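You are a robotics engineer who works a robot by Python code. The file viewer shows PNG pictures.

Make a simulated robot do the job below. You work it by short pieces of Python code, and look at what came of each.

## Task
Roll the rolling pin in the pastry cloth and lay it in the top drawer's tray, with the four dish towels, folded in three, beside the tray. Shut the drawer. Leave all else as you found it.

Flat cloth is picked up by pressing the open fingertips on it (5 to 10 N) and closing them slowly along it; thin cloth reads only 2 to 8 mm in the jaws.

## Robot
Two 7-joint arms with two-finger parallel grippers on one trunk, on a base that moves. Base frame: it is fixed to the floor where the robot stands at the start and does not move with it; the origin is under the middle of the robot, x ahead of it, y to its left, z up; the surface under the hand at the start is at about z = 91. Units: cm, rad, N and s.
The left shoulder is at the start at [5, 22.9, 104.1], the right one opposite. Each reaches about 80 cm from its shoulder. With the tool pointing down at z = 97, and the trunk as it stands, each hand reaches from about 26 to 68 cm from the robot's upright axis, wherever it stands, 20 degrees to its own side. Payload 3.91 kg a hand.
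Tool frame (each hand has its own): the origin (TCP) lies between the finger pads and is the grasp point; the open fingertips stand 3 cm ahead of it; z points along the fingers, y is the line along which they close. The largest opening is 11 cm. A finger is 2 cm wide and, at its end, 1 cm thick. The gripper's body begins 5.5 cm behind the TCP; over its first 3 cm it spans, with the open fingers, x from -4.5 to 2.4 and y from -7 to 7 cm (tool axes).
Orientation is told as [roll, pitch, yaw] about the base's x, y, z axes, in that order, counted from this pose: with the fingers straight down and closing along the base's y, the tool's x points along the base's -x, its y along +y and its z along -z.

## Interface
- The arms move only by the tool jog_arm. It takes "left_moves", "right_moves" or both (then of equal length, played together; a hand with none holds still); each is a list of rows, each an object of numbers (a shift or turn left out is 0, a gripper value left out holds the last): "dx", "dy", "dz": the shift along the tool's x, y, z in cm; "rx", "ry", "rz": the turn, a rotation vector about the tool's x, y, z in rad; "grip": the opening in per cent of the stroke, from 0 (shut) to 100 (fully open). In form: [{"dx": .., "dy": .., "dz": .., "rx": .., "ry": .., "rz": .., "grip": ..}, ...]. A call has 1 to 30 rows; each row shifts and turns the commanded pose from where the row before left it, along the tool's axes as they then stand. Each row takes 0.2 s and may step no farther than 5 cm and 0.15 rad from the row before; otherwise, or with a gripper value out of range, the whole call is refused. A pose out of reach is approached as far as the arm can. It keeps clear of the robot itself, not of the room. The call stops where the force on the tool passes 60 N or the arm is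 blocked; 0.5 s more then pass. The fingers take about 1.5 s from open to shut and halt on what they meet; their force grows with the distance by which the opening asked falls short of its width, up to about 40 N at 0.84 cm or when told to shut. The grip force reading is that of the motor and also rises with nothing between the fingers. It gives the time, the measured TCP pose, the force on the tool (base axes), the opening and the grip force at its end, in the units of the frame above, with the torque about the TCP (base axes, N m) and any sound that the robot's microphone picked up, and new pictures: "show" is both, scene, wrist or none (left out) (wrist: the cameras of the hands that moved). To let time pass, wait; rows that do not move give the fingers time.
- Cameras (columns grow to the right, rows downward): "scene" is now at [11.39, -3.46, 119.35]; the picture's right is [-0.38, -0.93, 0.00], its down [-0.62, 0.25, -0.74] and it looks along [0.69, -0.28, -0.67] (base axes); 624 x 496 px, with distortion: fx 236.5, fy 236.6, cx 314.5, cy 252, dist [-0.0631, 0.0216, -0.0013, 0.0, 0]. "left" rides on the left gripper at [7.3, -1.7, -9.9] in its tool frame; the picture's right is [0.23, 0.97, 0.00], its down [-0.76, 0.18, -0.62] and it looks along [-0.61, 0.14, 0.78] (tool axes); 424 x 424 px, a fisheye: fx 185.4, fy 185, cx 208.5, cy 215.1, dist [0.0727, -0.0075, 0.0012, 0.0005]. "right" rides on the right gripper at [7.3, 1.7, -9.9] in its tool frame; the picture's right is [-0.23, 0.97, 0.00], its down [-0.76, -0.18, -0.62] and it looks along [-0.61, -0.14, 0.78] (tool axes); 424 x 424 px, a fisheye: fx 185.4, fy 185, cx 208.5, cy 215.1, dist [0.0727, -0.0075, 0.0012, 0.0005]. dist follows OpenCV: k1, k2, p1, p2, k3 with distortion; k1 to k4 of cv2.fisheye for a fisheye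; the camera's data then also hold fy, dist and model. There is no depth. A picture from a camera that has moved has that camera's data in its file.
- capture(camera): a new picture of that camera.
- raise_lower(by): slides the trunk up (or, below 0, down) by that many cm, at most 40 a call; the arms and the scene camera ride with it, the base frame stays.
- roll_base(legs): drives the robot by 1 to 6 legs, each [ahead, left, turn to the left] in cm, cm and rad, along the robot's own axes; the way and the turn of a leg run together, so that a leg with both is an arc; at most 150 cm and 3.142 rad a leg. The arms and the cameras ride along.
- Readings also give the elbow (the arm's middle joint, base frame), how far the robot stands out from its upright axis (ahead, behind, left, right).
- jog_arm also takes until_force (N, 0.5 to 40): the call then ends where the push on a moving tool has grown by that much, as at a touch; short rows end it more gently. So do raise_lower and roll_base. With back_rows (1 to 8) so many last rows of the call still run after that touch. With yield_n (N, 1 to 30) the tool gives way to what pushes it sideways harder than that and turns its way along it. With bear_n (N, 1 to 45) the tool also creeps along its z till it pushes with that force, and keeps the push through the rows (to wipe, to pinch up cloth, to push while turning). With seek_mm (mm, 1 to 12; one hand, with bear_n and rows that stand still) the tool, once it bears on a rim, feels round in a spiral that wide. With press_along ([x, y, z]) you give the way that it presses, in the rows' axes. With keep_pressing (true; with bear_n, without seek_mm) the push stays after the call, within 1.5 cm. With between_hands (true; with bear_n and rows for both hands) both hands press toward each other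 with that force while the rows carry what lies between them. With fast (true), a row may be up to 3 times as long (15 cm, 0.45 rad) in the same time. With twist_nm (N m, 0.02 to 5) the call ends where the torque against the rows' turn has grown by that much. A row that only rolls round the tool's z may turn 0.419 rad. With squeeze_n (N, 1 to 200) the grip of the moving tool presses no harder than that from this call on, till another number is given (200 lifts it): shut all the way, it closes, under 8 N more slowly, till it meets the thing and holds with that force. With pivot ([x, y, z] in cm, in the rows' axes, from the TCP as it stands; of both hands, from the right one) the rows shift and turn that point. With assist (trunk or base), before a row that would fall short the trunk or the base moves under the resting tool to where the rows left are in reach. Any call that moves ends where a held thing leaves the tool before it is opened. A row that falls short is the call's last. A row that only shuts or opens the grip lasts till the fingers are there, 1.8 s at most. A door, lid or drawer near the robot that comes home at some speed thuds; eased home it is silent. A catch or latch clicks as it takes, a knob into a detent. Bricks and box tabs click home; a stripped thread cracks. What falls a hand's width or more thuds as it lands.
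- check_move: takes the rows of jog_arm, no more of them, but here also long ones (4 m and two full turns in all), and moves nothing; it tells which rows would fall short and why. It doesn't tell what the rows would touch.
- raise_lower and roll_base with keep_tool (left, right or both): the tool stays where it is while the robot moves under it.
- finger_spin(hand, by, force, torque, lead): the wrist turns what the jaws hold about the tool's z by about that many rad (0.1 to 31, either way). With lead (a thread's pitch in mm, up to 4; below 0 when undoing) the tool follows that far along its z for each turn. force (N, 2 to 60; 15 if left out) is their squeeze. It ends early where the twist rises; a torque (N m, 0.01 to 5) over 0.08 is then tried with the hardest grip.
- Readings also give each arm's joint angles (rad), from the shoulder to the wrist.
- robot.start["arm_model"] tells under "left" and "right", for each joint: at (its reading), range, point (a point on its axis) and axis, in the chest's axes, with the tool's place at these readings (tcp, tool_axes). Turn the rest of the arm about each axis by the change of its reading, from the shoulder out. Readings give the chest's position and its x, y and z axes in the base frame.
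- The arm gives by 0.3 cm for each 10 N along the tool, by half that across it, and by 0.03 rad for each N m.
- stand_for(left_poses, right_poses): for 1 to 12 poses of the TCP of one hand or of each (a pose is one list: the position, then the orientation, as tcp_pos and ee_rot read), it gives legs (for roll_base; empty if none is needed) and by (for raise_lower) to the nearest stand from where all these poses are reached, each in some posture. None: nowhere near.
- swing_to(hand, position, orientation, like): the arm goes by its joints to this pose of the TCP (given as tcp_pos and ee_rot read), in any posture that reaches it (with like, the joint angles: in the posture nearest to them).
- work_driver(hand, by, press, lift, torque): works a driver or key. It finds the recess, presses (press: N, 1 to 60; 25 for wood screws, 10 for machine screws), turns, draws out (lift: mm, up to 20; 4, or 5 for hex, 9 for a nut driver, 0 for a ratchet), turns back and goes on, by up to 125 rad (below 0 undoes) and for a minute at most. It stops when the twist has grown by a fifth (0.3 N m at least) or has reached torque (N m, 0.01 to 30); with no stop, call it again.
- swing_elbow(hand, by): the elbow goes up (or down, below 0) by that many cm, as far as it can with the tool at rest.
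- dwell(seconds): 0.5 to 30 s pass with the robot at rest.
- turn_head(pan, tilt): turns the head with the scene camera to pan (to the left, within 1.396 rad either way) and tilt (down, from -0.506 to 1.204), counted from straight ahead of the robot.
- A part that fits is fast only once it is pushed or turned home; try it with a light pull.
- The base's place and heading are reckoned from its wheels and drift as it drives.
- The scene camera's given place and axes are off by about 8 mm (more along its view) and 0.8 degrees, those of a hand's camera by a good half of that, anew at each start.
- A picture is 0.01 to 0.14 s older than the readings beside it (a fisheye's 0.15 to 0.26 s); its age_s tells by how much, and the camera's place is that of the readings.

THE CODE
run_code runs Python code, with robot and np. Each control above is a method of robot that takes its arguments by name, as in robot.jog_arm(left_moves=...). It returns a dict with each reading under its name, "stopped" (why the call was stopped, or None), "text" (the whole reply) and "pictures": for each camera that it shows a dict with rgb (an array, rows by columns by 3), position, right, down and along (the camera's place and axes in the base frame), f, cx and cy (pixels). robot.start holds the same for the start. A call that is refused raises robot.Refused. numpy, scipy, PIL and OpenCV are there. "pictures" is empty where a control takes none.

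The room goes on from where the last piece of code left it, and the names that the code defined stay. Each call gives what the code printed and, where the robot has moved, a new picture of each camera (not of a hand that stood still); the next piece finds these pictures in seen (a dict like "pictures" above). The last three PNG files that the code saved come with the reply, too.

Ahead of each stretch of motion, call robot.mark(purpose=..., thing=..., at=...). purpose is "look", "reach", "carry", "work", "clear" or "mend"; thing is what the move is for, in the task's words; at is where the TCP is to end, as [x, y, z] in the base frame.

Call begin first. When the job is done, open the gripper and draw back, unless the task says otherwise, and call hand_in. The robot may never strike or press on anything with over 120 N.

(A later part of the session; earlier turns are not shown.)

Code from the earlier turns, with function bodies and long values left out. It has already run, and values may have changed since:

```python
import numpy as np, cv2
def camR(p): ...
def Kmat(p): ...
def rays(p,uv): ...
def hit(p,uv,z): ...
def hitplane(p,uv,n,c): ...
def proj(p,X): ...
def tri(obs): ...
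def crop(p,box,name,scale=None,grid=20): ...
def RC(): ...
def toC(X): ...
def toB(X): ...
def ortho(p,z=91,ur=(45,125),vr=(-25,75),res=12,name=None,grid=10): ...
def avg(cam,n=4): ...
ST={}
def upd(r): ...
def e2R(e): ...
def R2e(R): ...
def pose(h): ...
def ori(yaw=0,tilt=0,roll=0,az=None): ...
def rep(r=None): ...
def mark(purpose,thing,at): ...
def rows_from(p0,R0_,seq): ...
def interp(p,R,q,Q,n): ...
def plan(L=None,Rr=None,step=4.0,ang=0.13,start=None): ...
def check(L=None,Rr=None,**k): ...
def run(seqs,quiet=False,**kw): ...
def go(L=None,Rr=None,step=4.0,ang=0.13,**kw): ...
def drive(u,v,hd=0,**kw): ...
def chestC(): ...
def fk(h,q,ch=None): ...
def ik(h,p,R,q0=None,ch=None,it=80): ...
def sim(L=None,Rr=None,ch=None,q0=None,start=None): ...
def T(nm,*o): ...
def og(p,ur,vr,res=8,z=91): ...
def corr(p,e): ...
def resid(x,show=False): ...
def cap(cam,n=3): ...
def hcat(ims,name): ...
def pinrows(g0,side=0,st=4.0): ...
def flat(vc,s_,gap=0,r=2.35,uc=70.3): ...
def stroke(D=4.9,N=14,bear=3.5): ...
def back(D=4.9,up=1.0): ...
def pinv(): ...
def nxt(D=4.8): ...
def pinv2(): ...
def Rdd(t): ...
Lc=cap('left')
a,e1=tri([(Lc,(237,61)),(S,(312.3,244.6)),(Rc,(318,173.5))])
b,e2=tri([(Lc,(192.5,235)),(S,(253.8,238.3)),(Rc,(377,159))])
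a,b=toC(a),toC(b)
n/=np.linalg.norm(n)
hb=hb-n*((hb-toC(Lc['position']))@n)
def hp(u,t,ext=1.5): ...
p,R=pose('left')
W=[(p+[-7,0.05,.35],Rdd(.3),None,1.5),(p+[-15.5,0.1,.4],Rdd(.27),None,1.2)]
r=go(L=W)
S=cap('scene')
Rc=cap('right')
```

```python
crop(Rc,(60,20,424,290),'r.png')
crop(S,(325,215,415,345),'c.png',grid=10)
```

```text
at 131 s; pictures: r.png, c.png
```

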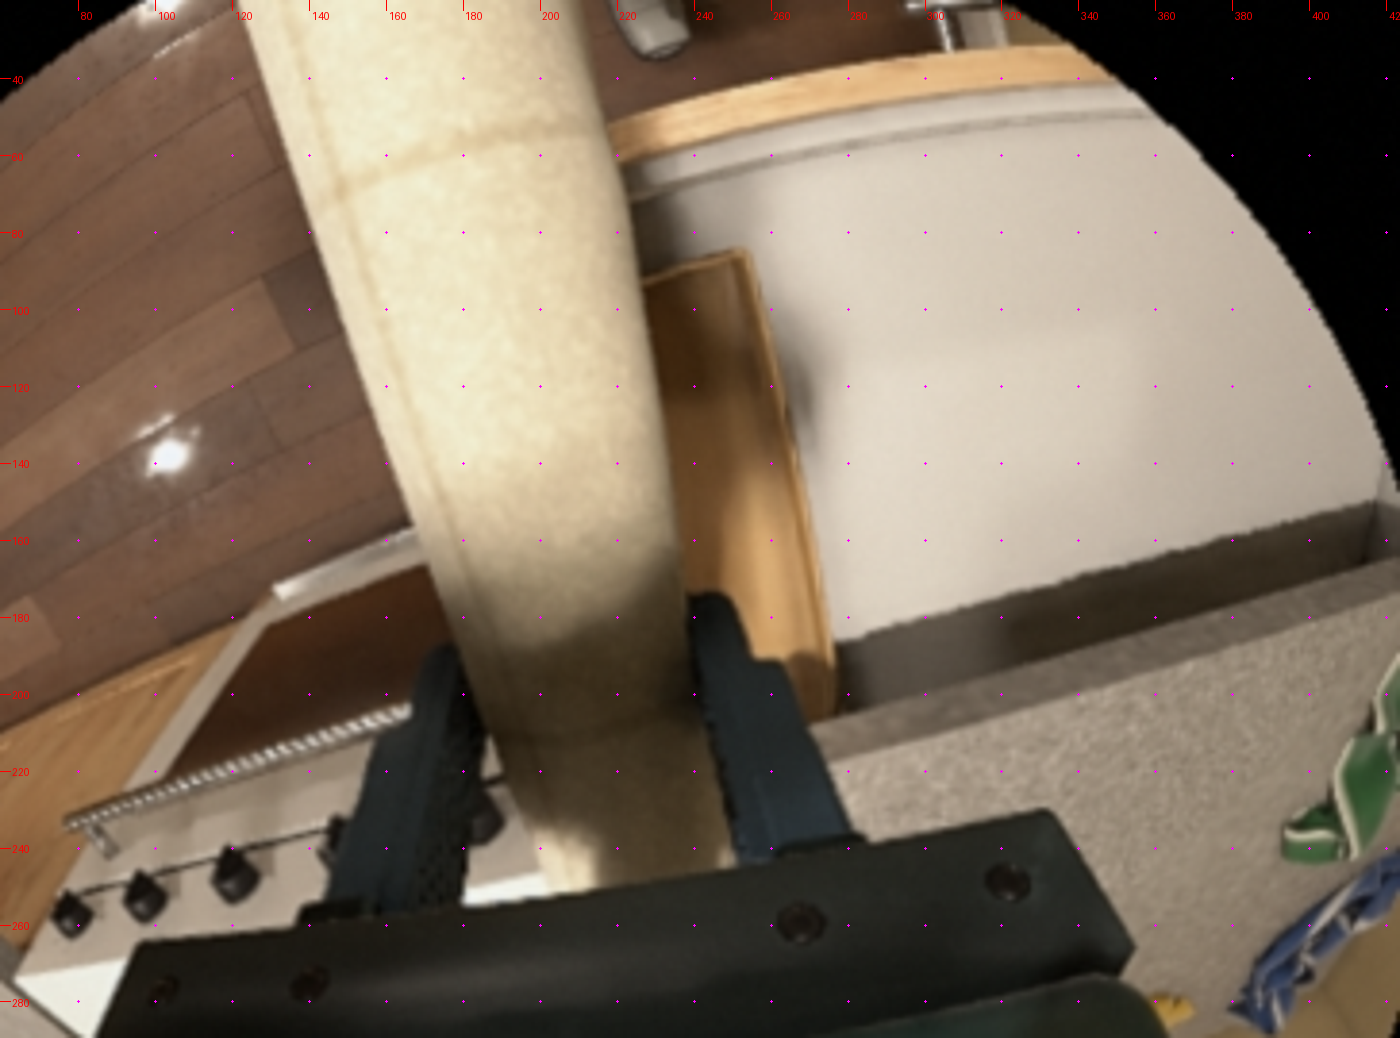

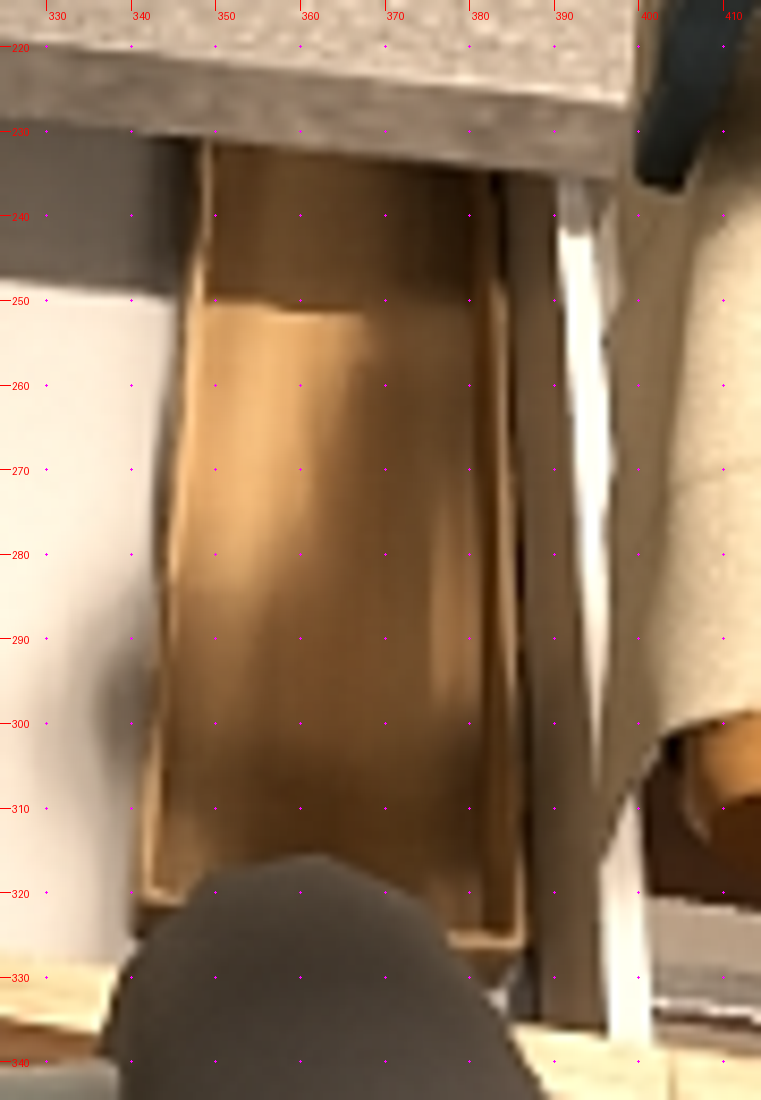

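```python
T('tray NL rim',(S,(341.7,320.3)),(Rc,(253.5,85)))
T('shadow at tray',(S,(345,249.5)),(Rc,(277,186.5)))
T('shadow at left wall',(S,(196.5,233)),(Rc,(417,150)))
for z in(73,74,75,76,77,78,79,80):
    print(z,'S rim',toC(hit(S,[(341.7,320.3),(386,325.8),(349,231),(383,236)],z))[:,:2].round(1).tolist(),'R',toC(hit(Rc,[(253.5,85),(276,200),(228,71),(350,49)],z))[:,:2].round(1).tolist(),'Lwall',toC(hit(S,[(196.5,233),(154,298)],z))[:,:2].round(1).tolist())
for z in(83,84,85,86,87):
    print(z,'side top',toC(hit(S,[(396.5,336),(401,337),(391,242),(395,243),(186,216),(140,280)],z))[:,:2].round(1).tolist(),'front top',toC(hit(S,[(335,328),(335,336),(421,339),(421,348)],z))[:,:2].round(1).tolist(),toC(hit(Rc,[(260,52),(260,43)],z))[:,:2].round(1).tolist())
print(toC(hit(S,[(398,226.5),(166,203)],91.1)).round(1))
```

```text
tray NL rim [27.2  5.  79.1] B [26.9 -6.4 79.1] [0.03 0.03]
shadow at tray [54.4  5.8 76.5] B [ 52.1 -16.6  76.5] [0.19 0.19]
shadow at left wall [55.3 61.6 75.6] B [75.4 34.  75.6] [0.22 0.22]
73 S rim [[30.0, 4.7], [30.1, -8.0], [67.0, 4.8], [66.2, -8.3]] R [[27.6, 6.3], [61.8, 5.8], [22.8, 1.6], [22.8, 34.0]] Lwall [[57.3, 63.7], [28.1, 63.8]]
74 S rim [[29.5, 4.7], [29.6, -7.8], [65.9, 4.8], [65.1, -8.0]] R [[27.5, 6.1], [61.0, 5.6], [22.8, 1.5], [22.8, 33.2]] Lwall [[56.4, 62.8], [27.6, 62.9]]
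75 S rim [[29.1, 4.8], [29.2, -7.5], [64.9, 4.9], [64.1, -7.8]] R [[27.5, 5.9], [60.3, 5.4], [22.9, 1.4], [22.8, 32.4]] Lwall [[55.5, 62.0], [27.2, 62.1]]
76 S rim [[28.6, 4.8], [28.7, -7.3], [63.9, 4.9], [63.1, -7.5]] R [[27.4, 5.7], [59.5, 5.2], [22.9, 1.3], [22.9, 31.6]] Lwall [[54.7, 61.1], [26.8, 61.2]]
77 S rim [[28.1, 4.9], [28.2, -7.0], [62.8, 4.9], [62.1, -7.3]] R [[27.3, 5.5], [58.7, 5.0], [23.0, 1.1], [22.9, 30.8]] Lwall [[53.8, 60.2], [26.4, 60.3]]
78 S rim [[27.7, 4.9], [27.8, -6.8], [61.8, 5.0], [61.1, -7.0]] R [[27.3, 5.2], [57.9, 4.8], [23.0, 1.0], [23.0, 30.0]] Lwall [[52.9, 59.4], [25.9, 59.5]]
79 S rim [[27.2, 4.9], [27.3, -6.6], [60.8, 5.0], [60.0, -6.8]] R [[27.2, 5.0], [57.1, 4.6], [23.1, 0.9], [23.0, 29.2]] Lwall [[52.0, 58.5], [25.5, 58.6]]
80 S rim [[26.8, 5.0], [26.9, -6.3], [59.7, 5.1], [59.0, -6.5]] R [[27.2, 4.8], [56.4, 4.4], [23.1, 0.8], [23.1, 28.4]] Lwall [[51.1, 57.6], [25.1, 57.7]]
83 side top [[23.3, -8.0], [23.2, -9.0], [53.7, -8.2], [53.4, -9.5], [56.0, 63.0], [28.4, 62.6]] front top [[23.2, 6.6], [21.2, 6.4], [23.3, -13.7], [21.2, -13.4]] [[21.4, 7.0], [19.8, 7.5]]
84 side top [[22.8, -7.7], [22.7, -8.7], [52.7, -7.9], [52.5, -9.1], [55.0, 62.0], [27.9, 61.6]] front top [[22.8, 6.6], [20.9, 6.4], [22.9, -13.3], [20.8, -13.0]] [[21.5, 6.7], [19.9, 7.2]]
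85 side top [[22.4, -7.4], [22.3, -8.4], [51.7, -7.6], [51.5, -8.8], [53.9, 61.0], [27.4, 60.6]] front top [[22.4, 6.6], [20.5, 6.4], [22.5, -12.9], [20.4, -12.6]] [[21.6, 6.5], [20.1, 6.9]]
86 side top [[22.0, -7.1], [21.9, -8.1], [50.7, -7.4], [50.5, -8.5], [52.9, 60.0], [26.9, 59.6]] front top [[21.9, 6.6], [20.1, 6.4], [22.0, -12.5], [20.0, -12.3]] [[21.7, 6.2], [20.2, 6.6]]
87 side top [[21.6, -6.8], [21.5, -7.8], [49.8, -7.1], [49.5, -8.2], [51.9, 59.0], [26.4, 58.6]] front top [[21.5, 6.6], [19.7, 6.5], [21.6, -12.1], [19.6, -11.9]] [[21.8, 5.9], [20.4, 6.3]]
[[52.2 -8.2 91.1]
 [52.8 64.8 91.1]]
at 131 s; pictures: none, as the robot has not moved
```

```python
def rp(c,t=0,ro=0):
    R=ori(-.002,tilt=t,roll=ro); return (np.array(c,float)-R[:,2]*2.2,R,None)
W=[rp([33.5,-2,97],-.2),rp([34,-2,88.6],-.25)+(3,),rp([40.5,-2,86.2],-.2)+(2.5,),rp([44.3,-2.2,83],0)+(2,)]
r=check(Rr=W); sim(Rr=W)
mark('carry','rolling pin in the pastry cloth',rp([44.8,.4,78.5])[0])
r=go(Rr=W)
Rc=cap('right'); S=cap('scene'); crop(Rc,(20,0,424,290),'r.png'); crop(S,(300,200,440,345),'c.png',grid=10)
```

```text
every row is in reach
r [34. -2. 99.] err 0.0 0.00 q [ 1.69  0.4  -1.94  1.54 -1.27  1.35 -2.08] elb [ 23. -27. 127.] wr [ 38.  -2. 118.] maxv -27
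r [35. -2. 91.] err 0.0 0.00 q [ 1.52  0.32 -1.99  1.36 -1.3   1.27 -2.18] elb [ 24. -24. 122.] wr [ 39.  -2. 109.] maxv -24
r [41. -2. 88.] err 0.0 0.00 q [ 1.43  0.19 -1.97  0.99 -1.3   1.28 -2.39] elb [ 24. -20. 119.] wr [ 45.  -2. 107.] maxv -20
r [44. -2. 85.] err 0.0 0.00 q [ 1.4   0.17 -2.02  0.95 -1.43  1.08 -2.35] elb [ 24. -20. 118.] wr [ 44.  -2. 104.] maxv -20
left C [15.12 26.82 82.07] z [ 0.26  0.   -0.97] y [-0.97  0.   -0.26] w 1.18 gf 23.3 F [4.4 3.7 1.7] elb [ 12.  53. 115.] q [ 1.16  0.91 -2.2   2.28 -2.76  1.16  0.23]
right C [44.23 -2.18 85.16] z [ 0.  0. -1.] y [0. 1. 0.] w 4.52 gf 27.4 F [-0.1 -0.  -2.9] elb [ 24. -20. 118.] q [ 1.38  0.17 -2.    0.96 -1.46  1.09 -2.34]
base [-11.2   6.5] 0.001 chest 124.32 t 134.1 out [60.0, 30.0, 53.0, 34.0]
  | right joints allow a turn about the tool's z of: [5.411, -0.524]
  | stops so far: 1
at 135 s; pictures: scene, right, r.png, c.png
```

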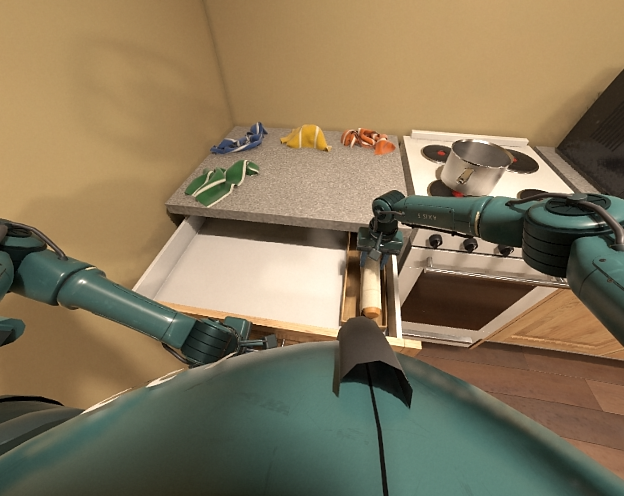

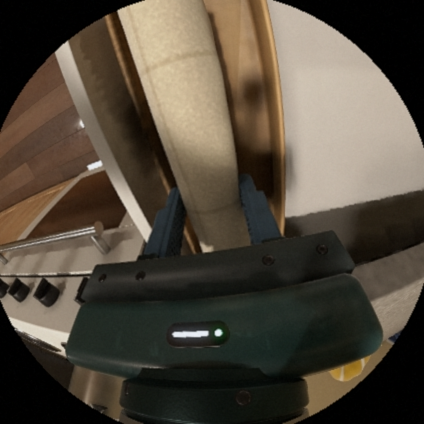

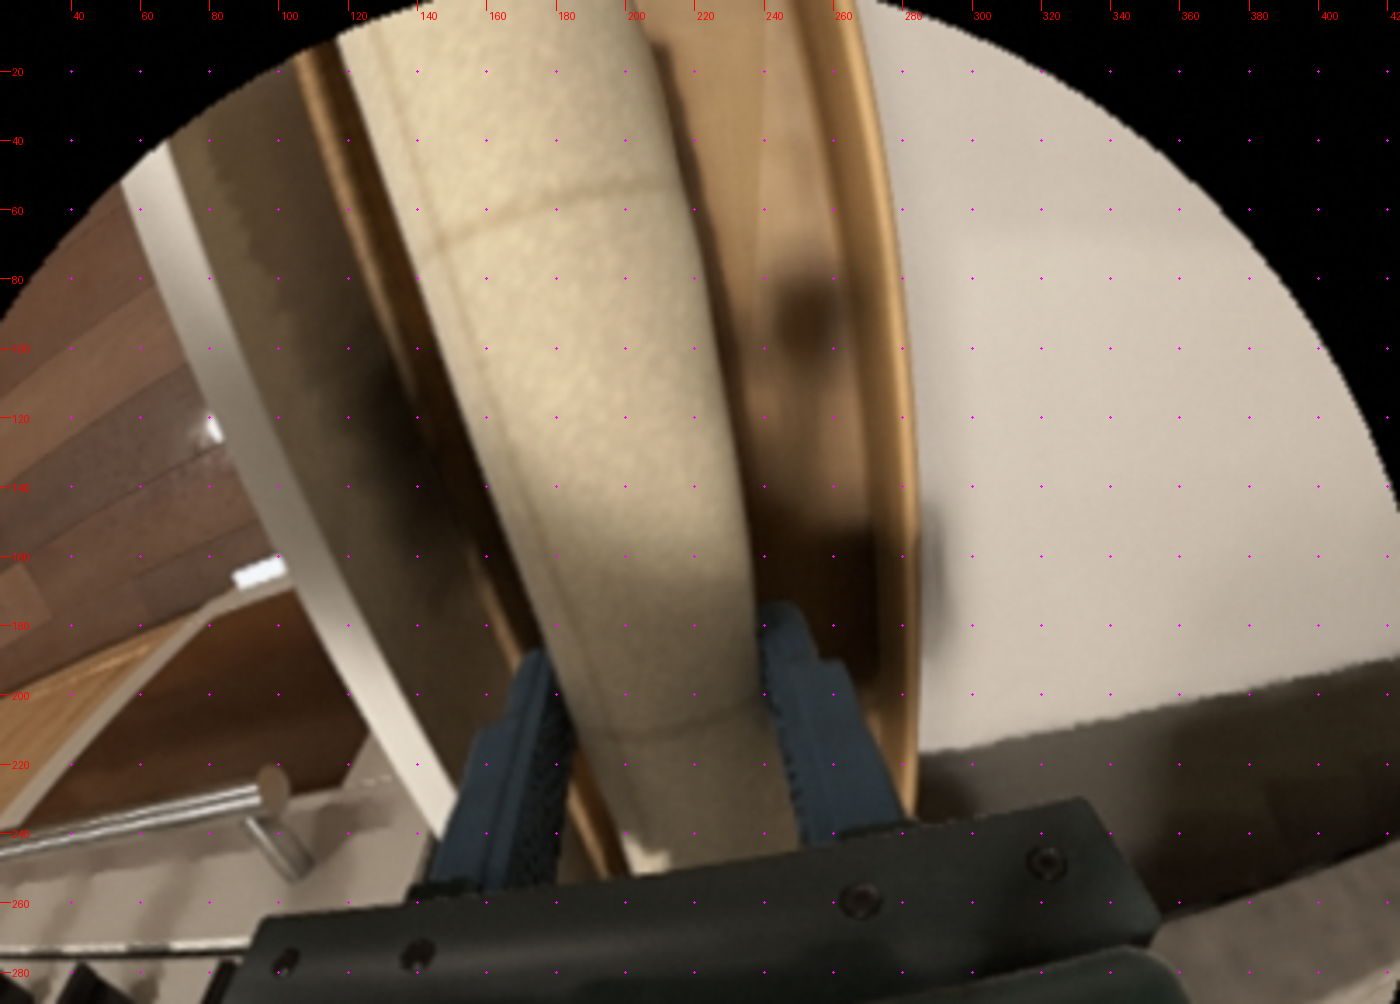

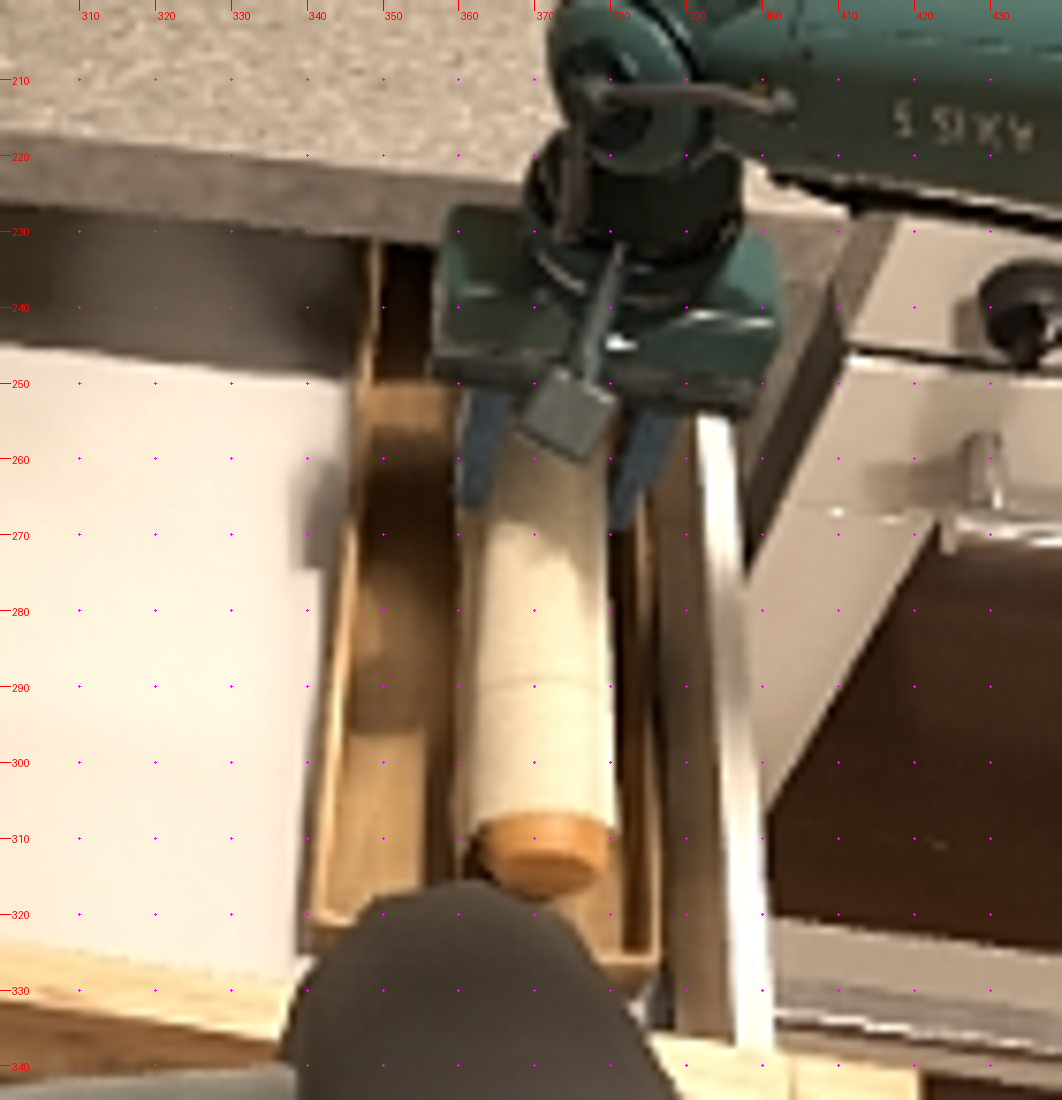

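```python
print('rim',toC(hit(Rc,[(282,236),(283,160),(268,5),(106,15),(190,235)],79)).round(1).tolist(),'pin end',toC(hit(S,[(371,314.5)],82.96)).round(1))
W=[rp([45.4,-2.2,81.1])+(1,),rp([45.4,-.7,80.6])+(.6,),rp([45.4,.3,79.4])+(.6,)]
r=go(Rr=W)
S=cap('scene'); crop(S,(300,200,440,345),'c.png',grid=10)
r=go(Rr=[rp([45.4,.3,77.8])+(.3,)],until_force=3)
```

```text
rim [[54.9, 5.2, 79.0], [44.1, 5.2, 79.0], [30.5, 5.5, 79.0], [27.7, -6.7, 79.0], [51.7, -6.5, 79.0]] pin end [[28. -2. 83.]]
left C [15.12 26.82 82.07] z [ 0.26  0.   -0.97] y [-0.97  0.   -0.26] w 1.18 gf 23.8 F [4.4 4.2 1.7] elb [ 12.  53. 115.] q [ 1.16  0.91 -2.2   2.28 -2.76  1.16  0.23]
right C [45.45  0.22 81.6 ] z [-0.  0. -1.] y [0.01 1.   0.  ] w 4.52 gf 27.1 F [-0.2 -0.3 -2.5] elb [ 23. -15. 114.] q [ 1.27  0.01 -1.97  0.65 -1.43  1.09 -2.47]
base [-11.2   6.5] 0.001 chest 124.31 t 137.6 out [61.0, 30.0, 53.0, 30.0]
  | right joints allow a turn about the tool's z of: [5.585, -0.524]
  | stops so far: 1
STOPPED: stopped in row 3 (right hand): the force on the tool changed by as much as was asked; the commanded pose now lies on the row's line, as far along as the tool got
left C [15.12 26.82 82.07] z [ 0.26  0.   -0.97] y [-0.97  0.   -0.26] w 1.18 gf 23.4 F [0.5 1.5 1.7] elb [ 12.  53. 115.] q [ 1.16  0.91 -2.2   2.28 -2.76  1.16  0.23]
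right C [45.51  0.23 81.41] z [-0.  0. -1.] y [0. 1. 0.] w 4.52 gf 27.6 F [ 0.2 -0.4 -1. ] elb [ 23. -14. 114.] q [ 1.26 -0.   -1.97  0.62 -1.43  1.09 -2.49]
base [-11.2   6.5] 0.001 chest 124.31 t 138.8 out [61.0, 30.0, 53.0, 30.0]
  | right joints allow a turn about the tool's z of: [5.411, -0.524]
  | stops so far: 1
  | stopped in row 3 (right hand): the force on the tool changed by as much as was asked; the commanded pose now lies on the row's line, as far along as the tool got
at 139 s; pictures: scene, right, c.png
```

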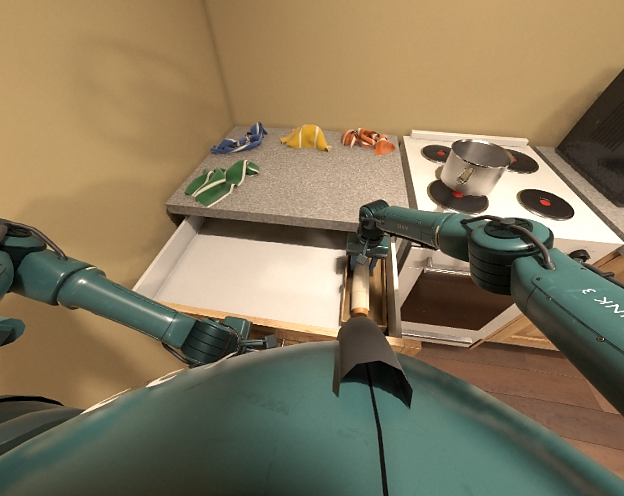

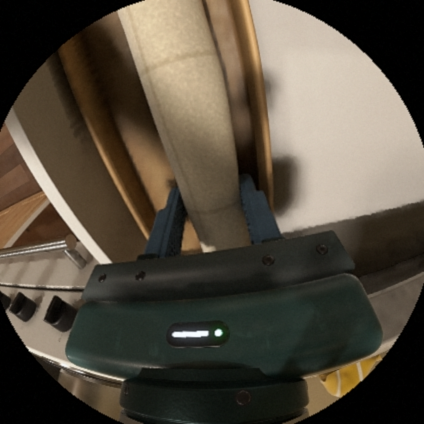

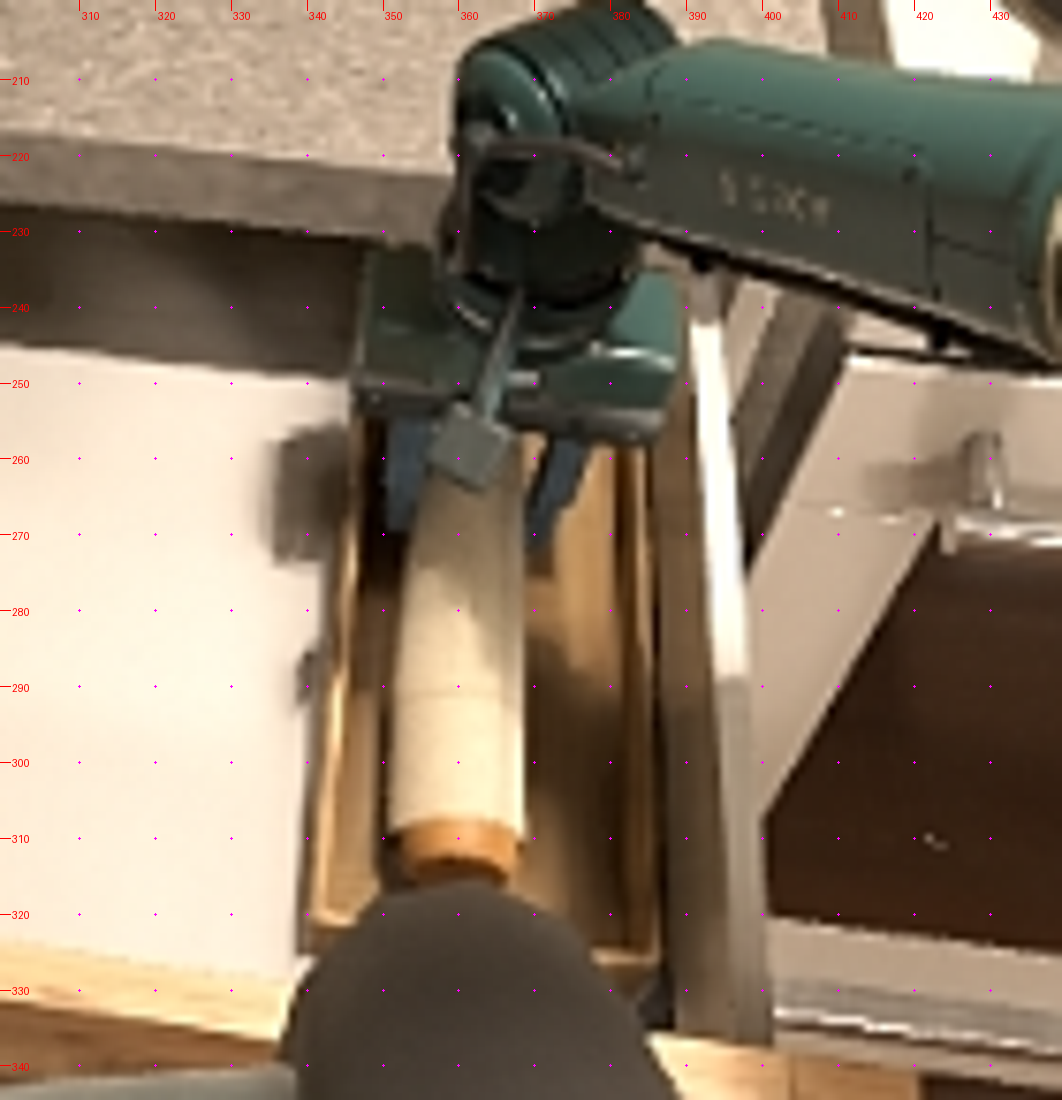

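```python
print(toC(ST['right_wrist_torque']).round(2))
mark('clear','rolling pin in the pastry cloth',[42,0,100])
p,R=pose('right')
r=go(Rr=[(p+[0,0,-.1],None,44),(None,None,53),(p+[0,0,3],None,None,1.5),(p+[-2,0,10],None,None),([42,-3,102],None,None)])
Rc=cap('right'); S=cap('scene'); crop(Rc,(100,0,340,260),'r.png'); crop(S,(300,200,440,345),'c.png',grid=10)
```

```text
[ 0.02  0.04 -0.02]
left C [15.12 26.82 82.07] z [ 0.26  0.   -0.97] y [-0.97  0.   -0.26] w 1.18 gf 23.8 F [0.8 1.7 1. ] elb [ 12.  53. 115.] q [ 1.16  0.91 -2.2   2.28 -2.76  1.16  0.23]
right C [ 41.91  -2.91 101.95] z [ 0.  0. -1.] y [0. 1. 0.] w 5.81 gf 0.0 F [ 0.3 -0.1  0.2] elb [ 23. -26. 128.] q [ 1.72  0.36 -1.91  1.36 -1.37  1.32 -2.19]
base [-11.2   6.5] 0.001 chest 124.38 t 141.7 out [58.0, 30.0, 53.0, 39.0]
  | right joints allow a turn about the tool's z of: [5.411, -0.698]
  | stops so far: 1
at 142 s; pictures: scene, right, r.png, c.png
```

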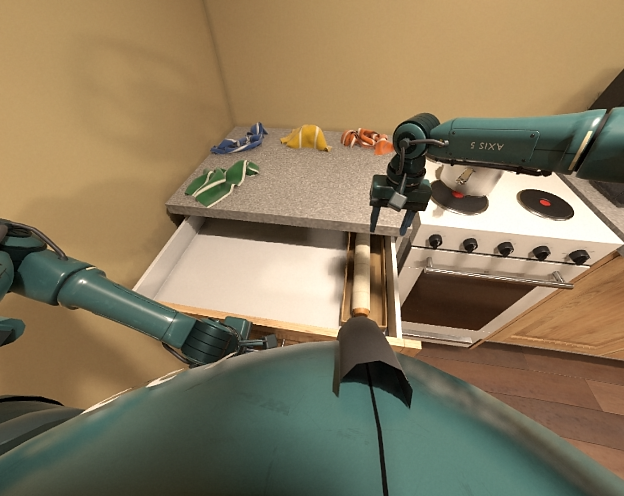

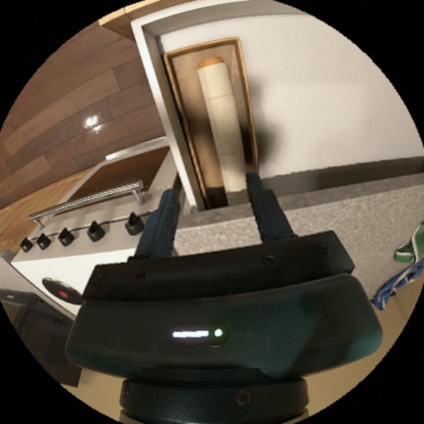

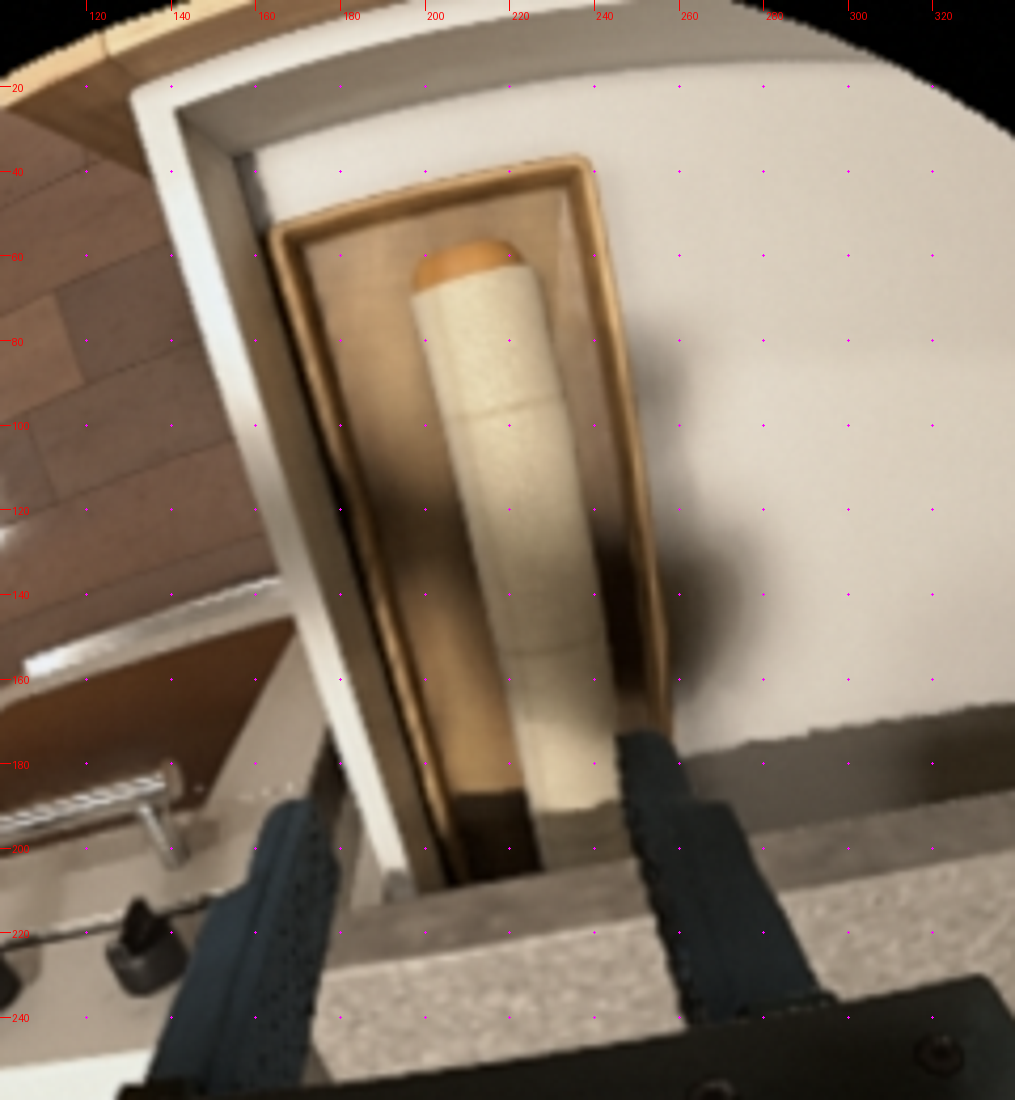

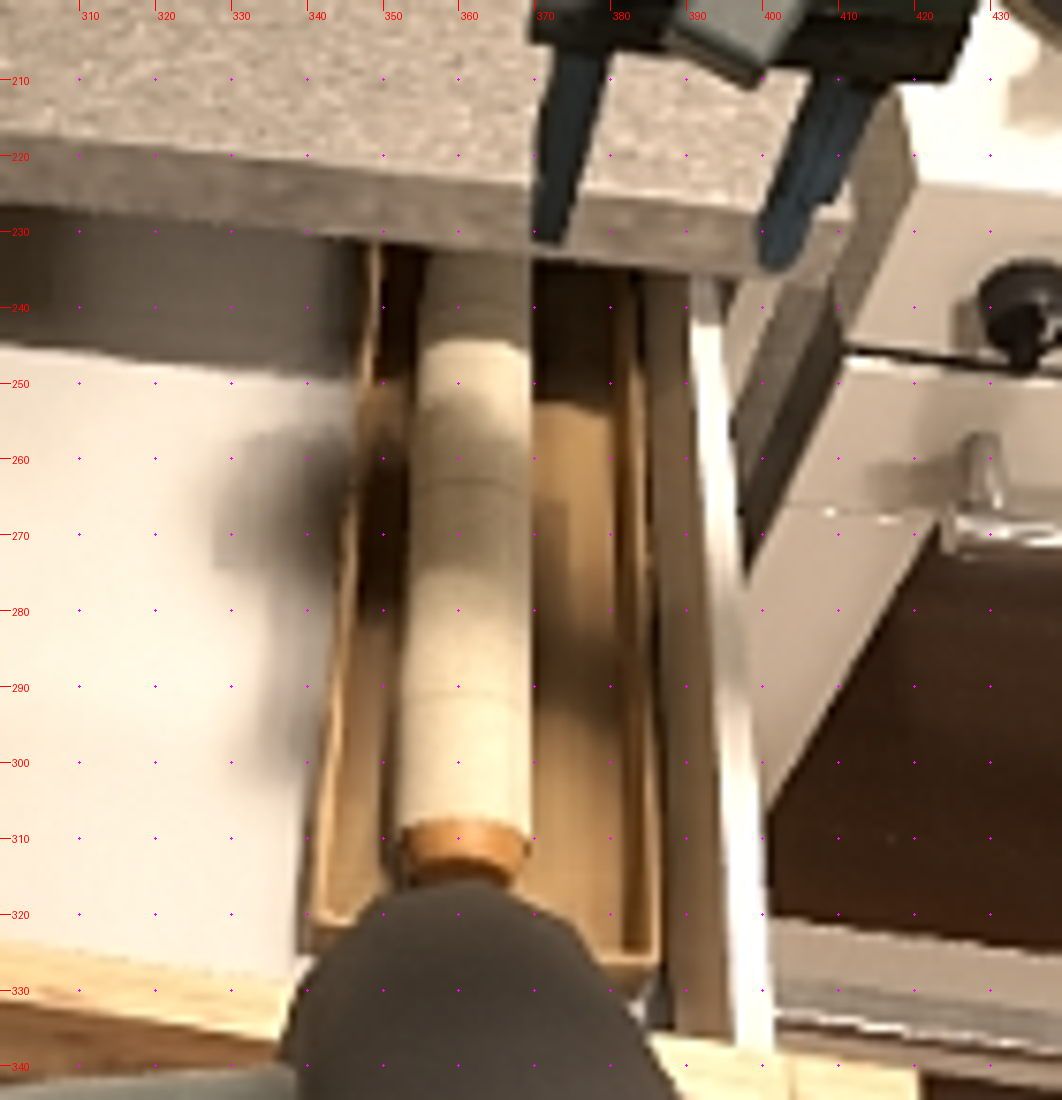

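```python
p,R=pose('left')
Rg=ori(np.pi/2+.25,tilt=.7,az=.25)
W=[(p-R[:,2]*4,None,None,2),(p+[3,2,14],None,None),([32,40,104],ori(np.pi/2+.2,tilt=.4,az=.2),None),([46,47,103],Rg,None)]
sim(L=W+[([52,49.5,93],ori(np.pi/2+.25,tilt=.8,az=.25),None)]); r=check(L=W)
if 'every row' in r['text']:
    mark('clear','top drawer',p+[3,2,14])
    r=go(L=[(None,None,30)],quiet=True)
    mark('reach','green dish towel',[46,47,103])
    r=go(L=W)
    Lc=cap('left'); S=cap('scene')
    hcat([ortho(S,z=91.3,ur=(48,90),vr=(35,70),res=20,grid=5),ortho(Lc,z=91.3,ur=(48,90),vr=(35,70),res=20,grid=5)],'o.png'); crop(Lc,(0,30,300,300),'c.png')
```

```text
l [14. 27. 86.] err 0.0 0.00 q [ 1.23  0.97 -2.19  2.41 -2.71  1.24  0.21] elb [ 11.  54. 117.] wr [  9.  27. 104.] maxv 54
l [18. 29. 96.] err 1.5 0.03 q [ 1.55  1.12 -2.04  2.47 -2.2   1.26 -0.09] elb [  9.  57. 123.] wr [ 15.  29. 114.] maxv 57
l [ 32.  40. 104.] err 0.0 0.00 q [ 1.79  1.32 -1.92  2.16 -1.96  1.24 -0.46] elb [  3.  59. 126.] wr [ 25.  39. 121.] maxv 59
l [ 46.  47. 103.] err 0.0 0.00 q [ 1.68  1.15 -1.93  1.69 -2.19  0.88 -0.48] elb [  8.  57. 125.] wr [ 34.  44. 118.] maxv 58
l [52. 50. 93.] err 0.0 0.00 q [ 1.42  0.93 -1.96  1.28 -2.41  0.54 -0.3 ] elb [ 13.  53. 121.] wr [ 39.  46. 106.] maxv 53
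left hand would fall short: row 3 (row 3: joint 4 at its end (1 is at the shoulder); short by 4.5 cm and 0.0 rad; another posture of the arm reaches the last pose; with assist the robot looks for a place from which the rows are in reach)
at 142 s; pictures: scene
```

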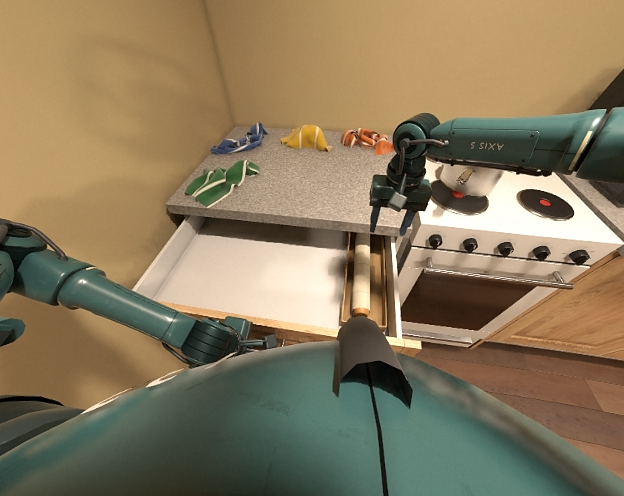

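```python
W=[(p-R[:,2]*3,None,None,2),([16.5,26,91.5],Rdd(.1),None),([34,30,98],ori(np.pi/2+.1,tilt=.3,az=.1),None),([47,46.5,102],Rg,None)]
sim(L=W); r=check(L=W)
if 'every row' in r['text']:
    mark('clear','top drawer',[16.5,26,91.5])
    r=go(L=[(None,None,30)],quiet=True)
    mark('reach','green dish towel',[47,46.5,102])
    r=go(L=W)
    Lc=cap('left'); S=cap('scene')
    hcat([ortho(S,z=91.3,ur=(48,90),vr=(35,70),res=20,grid=5),ortho(Lc,z=91.3,ur=(48,90),vr=(35,70),res=20,grid=5)],'o.png'); crop(Lc,(0,30,300,300),'c.png')
```

```text
l [14. 27. 85.] err 0.0 0.00 q [ 1.21  0.95 -2.2   2.38 -2.72  1.22  0.22] elb [ 11.  54. 116.] wr [  9.  27. 103.] maxv 54
l [16. 26. 92.] err 0.0 0.00 q [ 1.46  0.97 -2.09  2.42 -2.2   1.24  0.02] elb [ 13.  54. 121.] wr [ 15.  26. 110.] maxv 54
l [34. 30. 98.] err 0.0 0.00 q [ 1.65  0.96 -1.95  2.03 -1.97  1.17 -0.29] elb [ 13.  54. 125.] wr [ 28.  29. 116.] maxv 54
l [ 47.  46. 102.] err 0.0 0.00 q [ 1.66  1.11 -1.94  1.65 -2.2   0.85 -0.46] elb [  9.  56. 125.] wr [ 35.  43. 117.] maxv 56
every row is in reach
left C [ 46.86  46.52 102.08] z [ 0.63  0.16 -0.76] y [-0.74 -0.19 -0.65] w 3.27 gf 0.0 F [1.  1.7 3.1] elb [  9.  56. 125.] q [ 1.64  1.12 -1.91  1.66 -2.21  0.87 -0.46]
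right C [ 41.91  -2.91 101.93] z [ 0.  0. -1.] y [0. 1. 0.] w 5.81 gf 0.1 F [ 0.1 -0.2  0.2] elb [ 23. -25. 128.] q [ 1.71  0.36 -1.91  1.36 -1.37  1.32 -2.19]
base [-11.2   6.5] 0.001 chest 124.45 t 145.8 out [62.0, 30.0, 56.0, 39.0]
  | left joints allow a turn about the tool's z of: [2.793, -3.665]
  | stops so far: 1
at 146 s; pictures: scene, left, o.png, c.png
```

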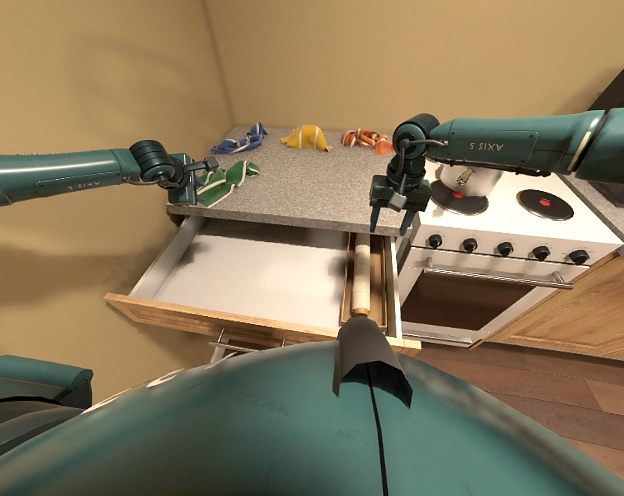

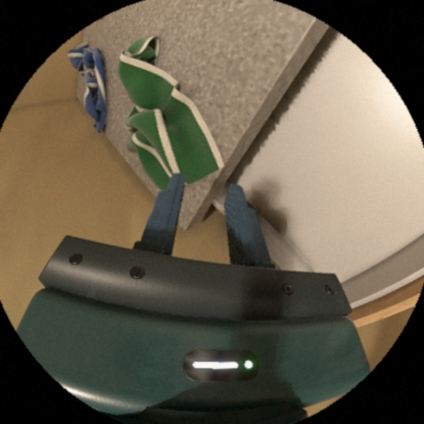

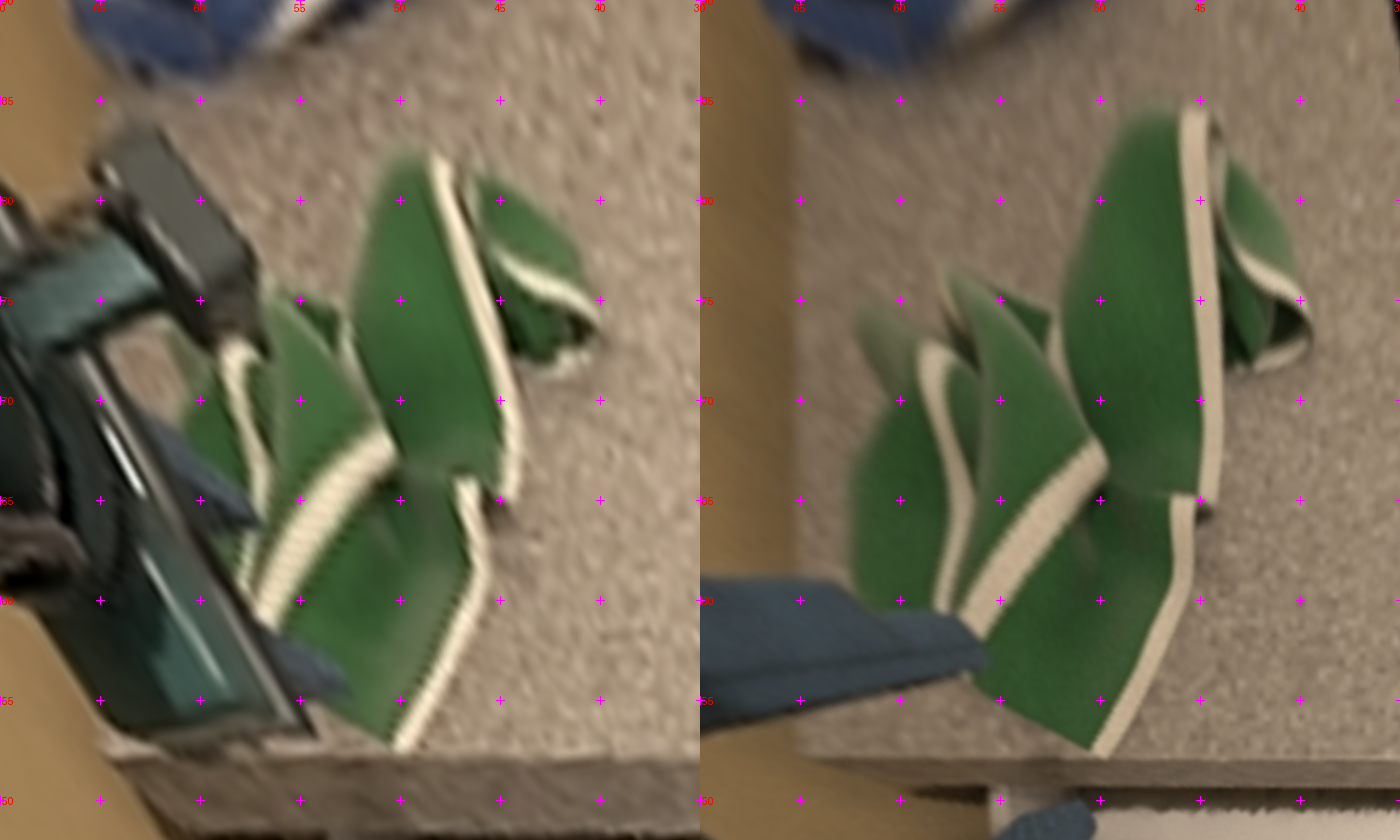

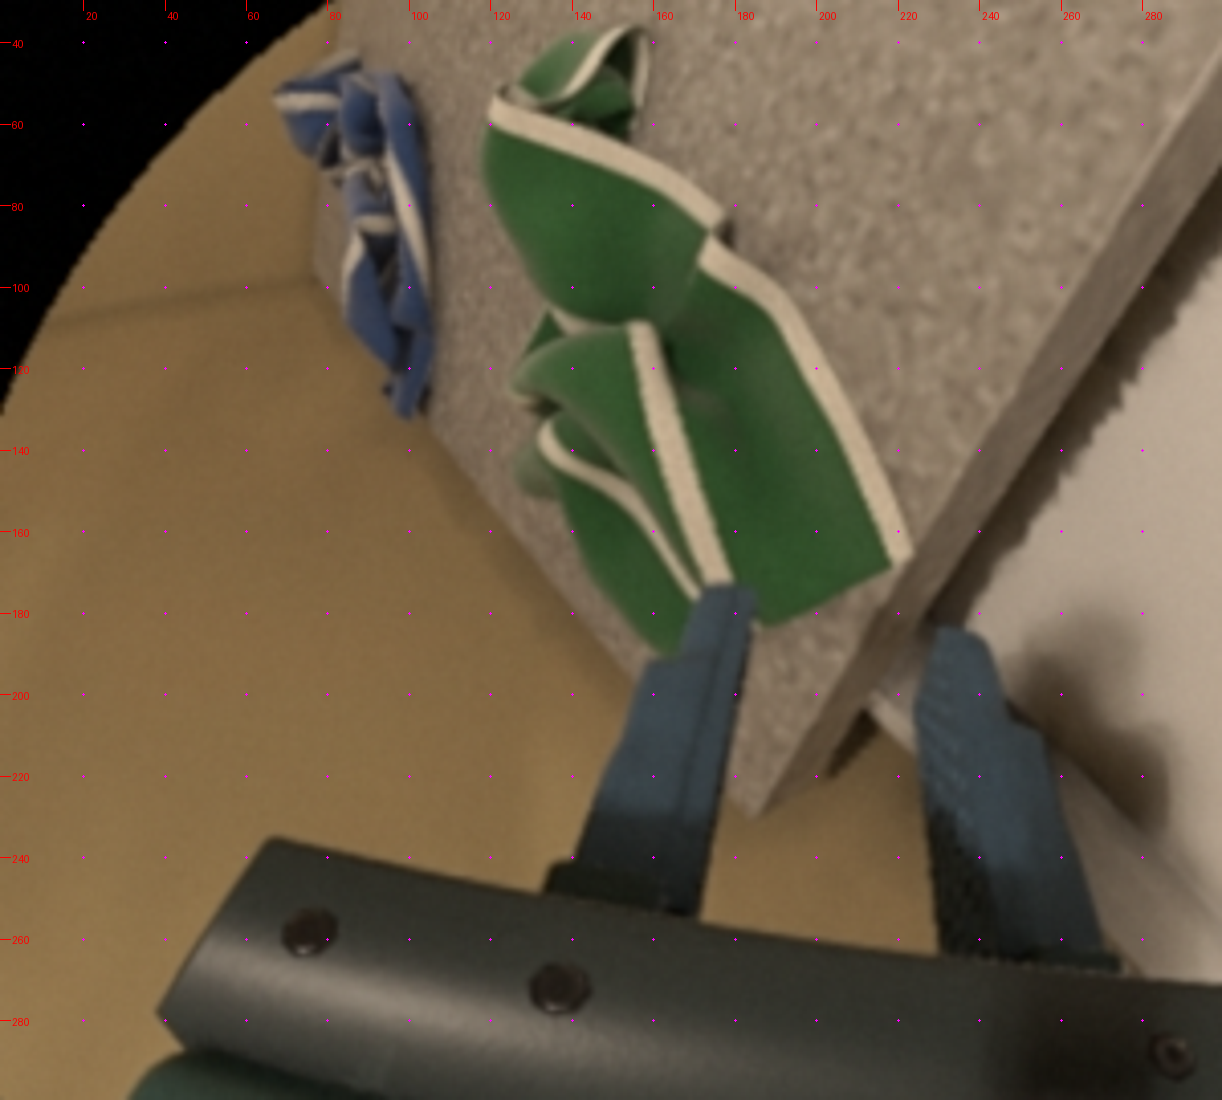

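```python
Rg=ori(np.pi/2+.1,tilt=.8,az=.1)
def upper(pt,R,w): return np.array(pt,float)-3*R[:,2]+(w/2)*R[:,1]
W=[(upper([55.7,50.8,95],Rg,6.05),Rg,55),(upper([55.7,50.8,92.0],Rg,6.05),None,None,1.5)]
sim(L=W)
mark('reach','green dish towel',W[-1][0])
r=go(L=W); F0=toC(ST['left_wrist_force'])
dn=Rg.T@np.array([0,0,-1.])
mark('work','green dish towel',upper([52.7,50.6,91.4],Rg,6.05))
r=upd(robot.jog_arm(left_moves=[dict(dx=0.)]*5,bear_n=float(F0[2]+4.5),press_along=[float(x) for x in dn])); rep(r)
p,R=pose('left'); print('upper tip',(p+3*R[:,2]-3.02*R[:,1]).round(2))
Lc=cap('left'); crop(Lc,(80,60,320,280),'c.png')
```

```text
l [51. 50. 95.] err 0.0 0.00 q [ 1.47  1.01 -1.96  1.3  -2.21  0.43 -0.63] elb [ 12.  55. 122.] wr [ 38.  49. 108.] maxv 55
l [51. 50. 92.] err 0.0 0.00 q [ 1.39  0.97 -1.95  1.24 -2.28  0.37 -0.56] elb [ 12.  54. 120.] wr [ 38.  49. 105.] maxv 54
left C [51.56 50.35 91.87] z [ 0.71  0.07 -0.7 ] y [-0.69 -0.07 -0.72] w 6.08 gf 0.0 F [0.9 2.5 3.3] elb [ 12.  54. 120.] q [ 1.37  0.97 -1.91  1.24 -2.26  0.38 -0.59]
right C [ 41.93  -2.89 101.93] z [-0. -0. -1.] y [ 0.  1. -0.] w 5.81 gf 0.1 F [ 0.  -0.3  0.1] elb [ 23. -25. 128.] q [ 1.71  0.36 -1.91  1.36 -1.37  1.32 -2.19]
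base [-11.2   6.5] 0.001 chest 124.45 t 147.2 out [68.0, 30.0, 54.0, 39.0]
  | left joints allow a turn about the tool's z of: [3.142, -4.887]
  | stops so far: 1
left C [51.51 50.29 91.33] z [ 0.71  0.07 -0.7 ] y [-0.7  -0.07 -0.72] w 6.08 gf 0.0 F [1.1 2.1 3.5] elb [ 12.  54. 120.] q [ 1.35  0.96 -1.91  1.23 -2.28  0.38 -0.58]
right C [ 41.91  -2.9  101.93] z [ 0.  0. -1.] y [0. 1. 0.] w 5.81 gf 0.0 F [ 0.  -0.3  0.1] elb [ 23. -25. 128.] q [ 1.71  0.36 -1.91  1.36 -1.37  1.32 -2.19]
base [-11.2   6.5] 0.001 chest 124.44 t 148.5 out [68.0, 30.0, 54.0, 39.0]
  | left joints allow a turn about the tool's z of: [3.142, -4.887]
  | stops so far: 1
upper tip [55.75 50.71 91.39]
at 149 s; pictures: scene, left, c.png
```

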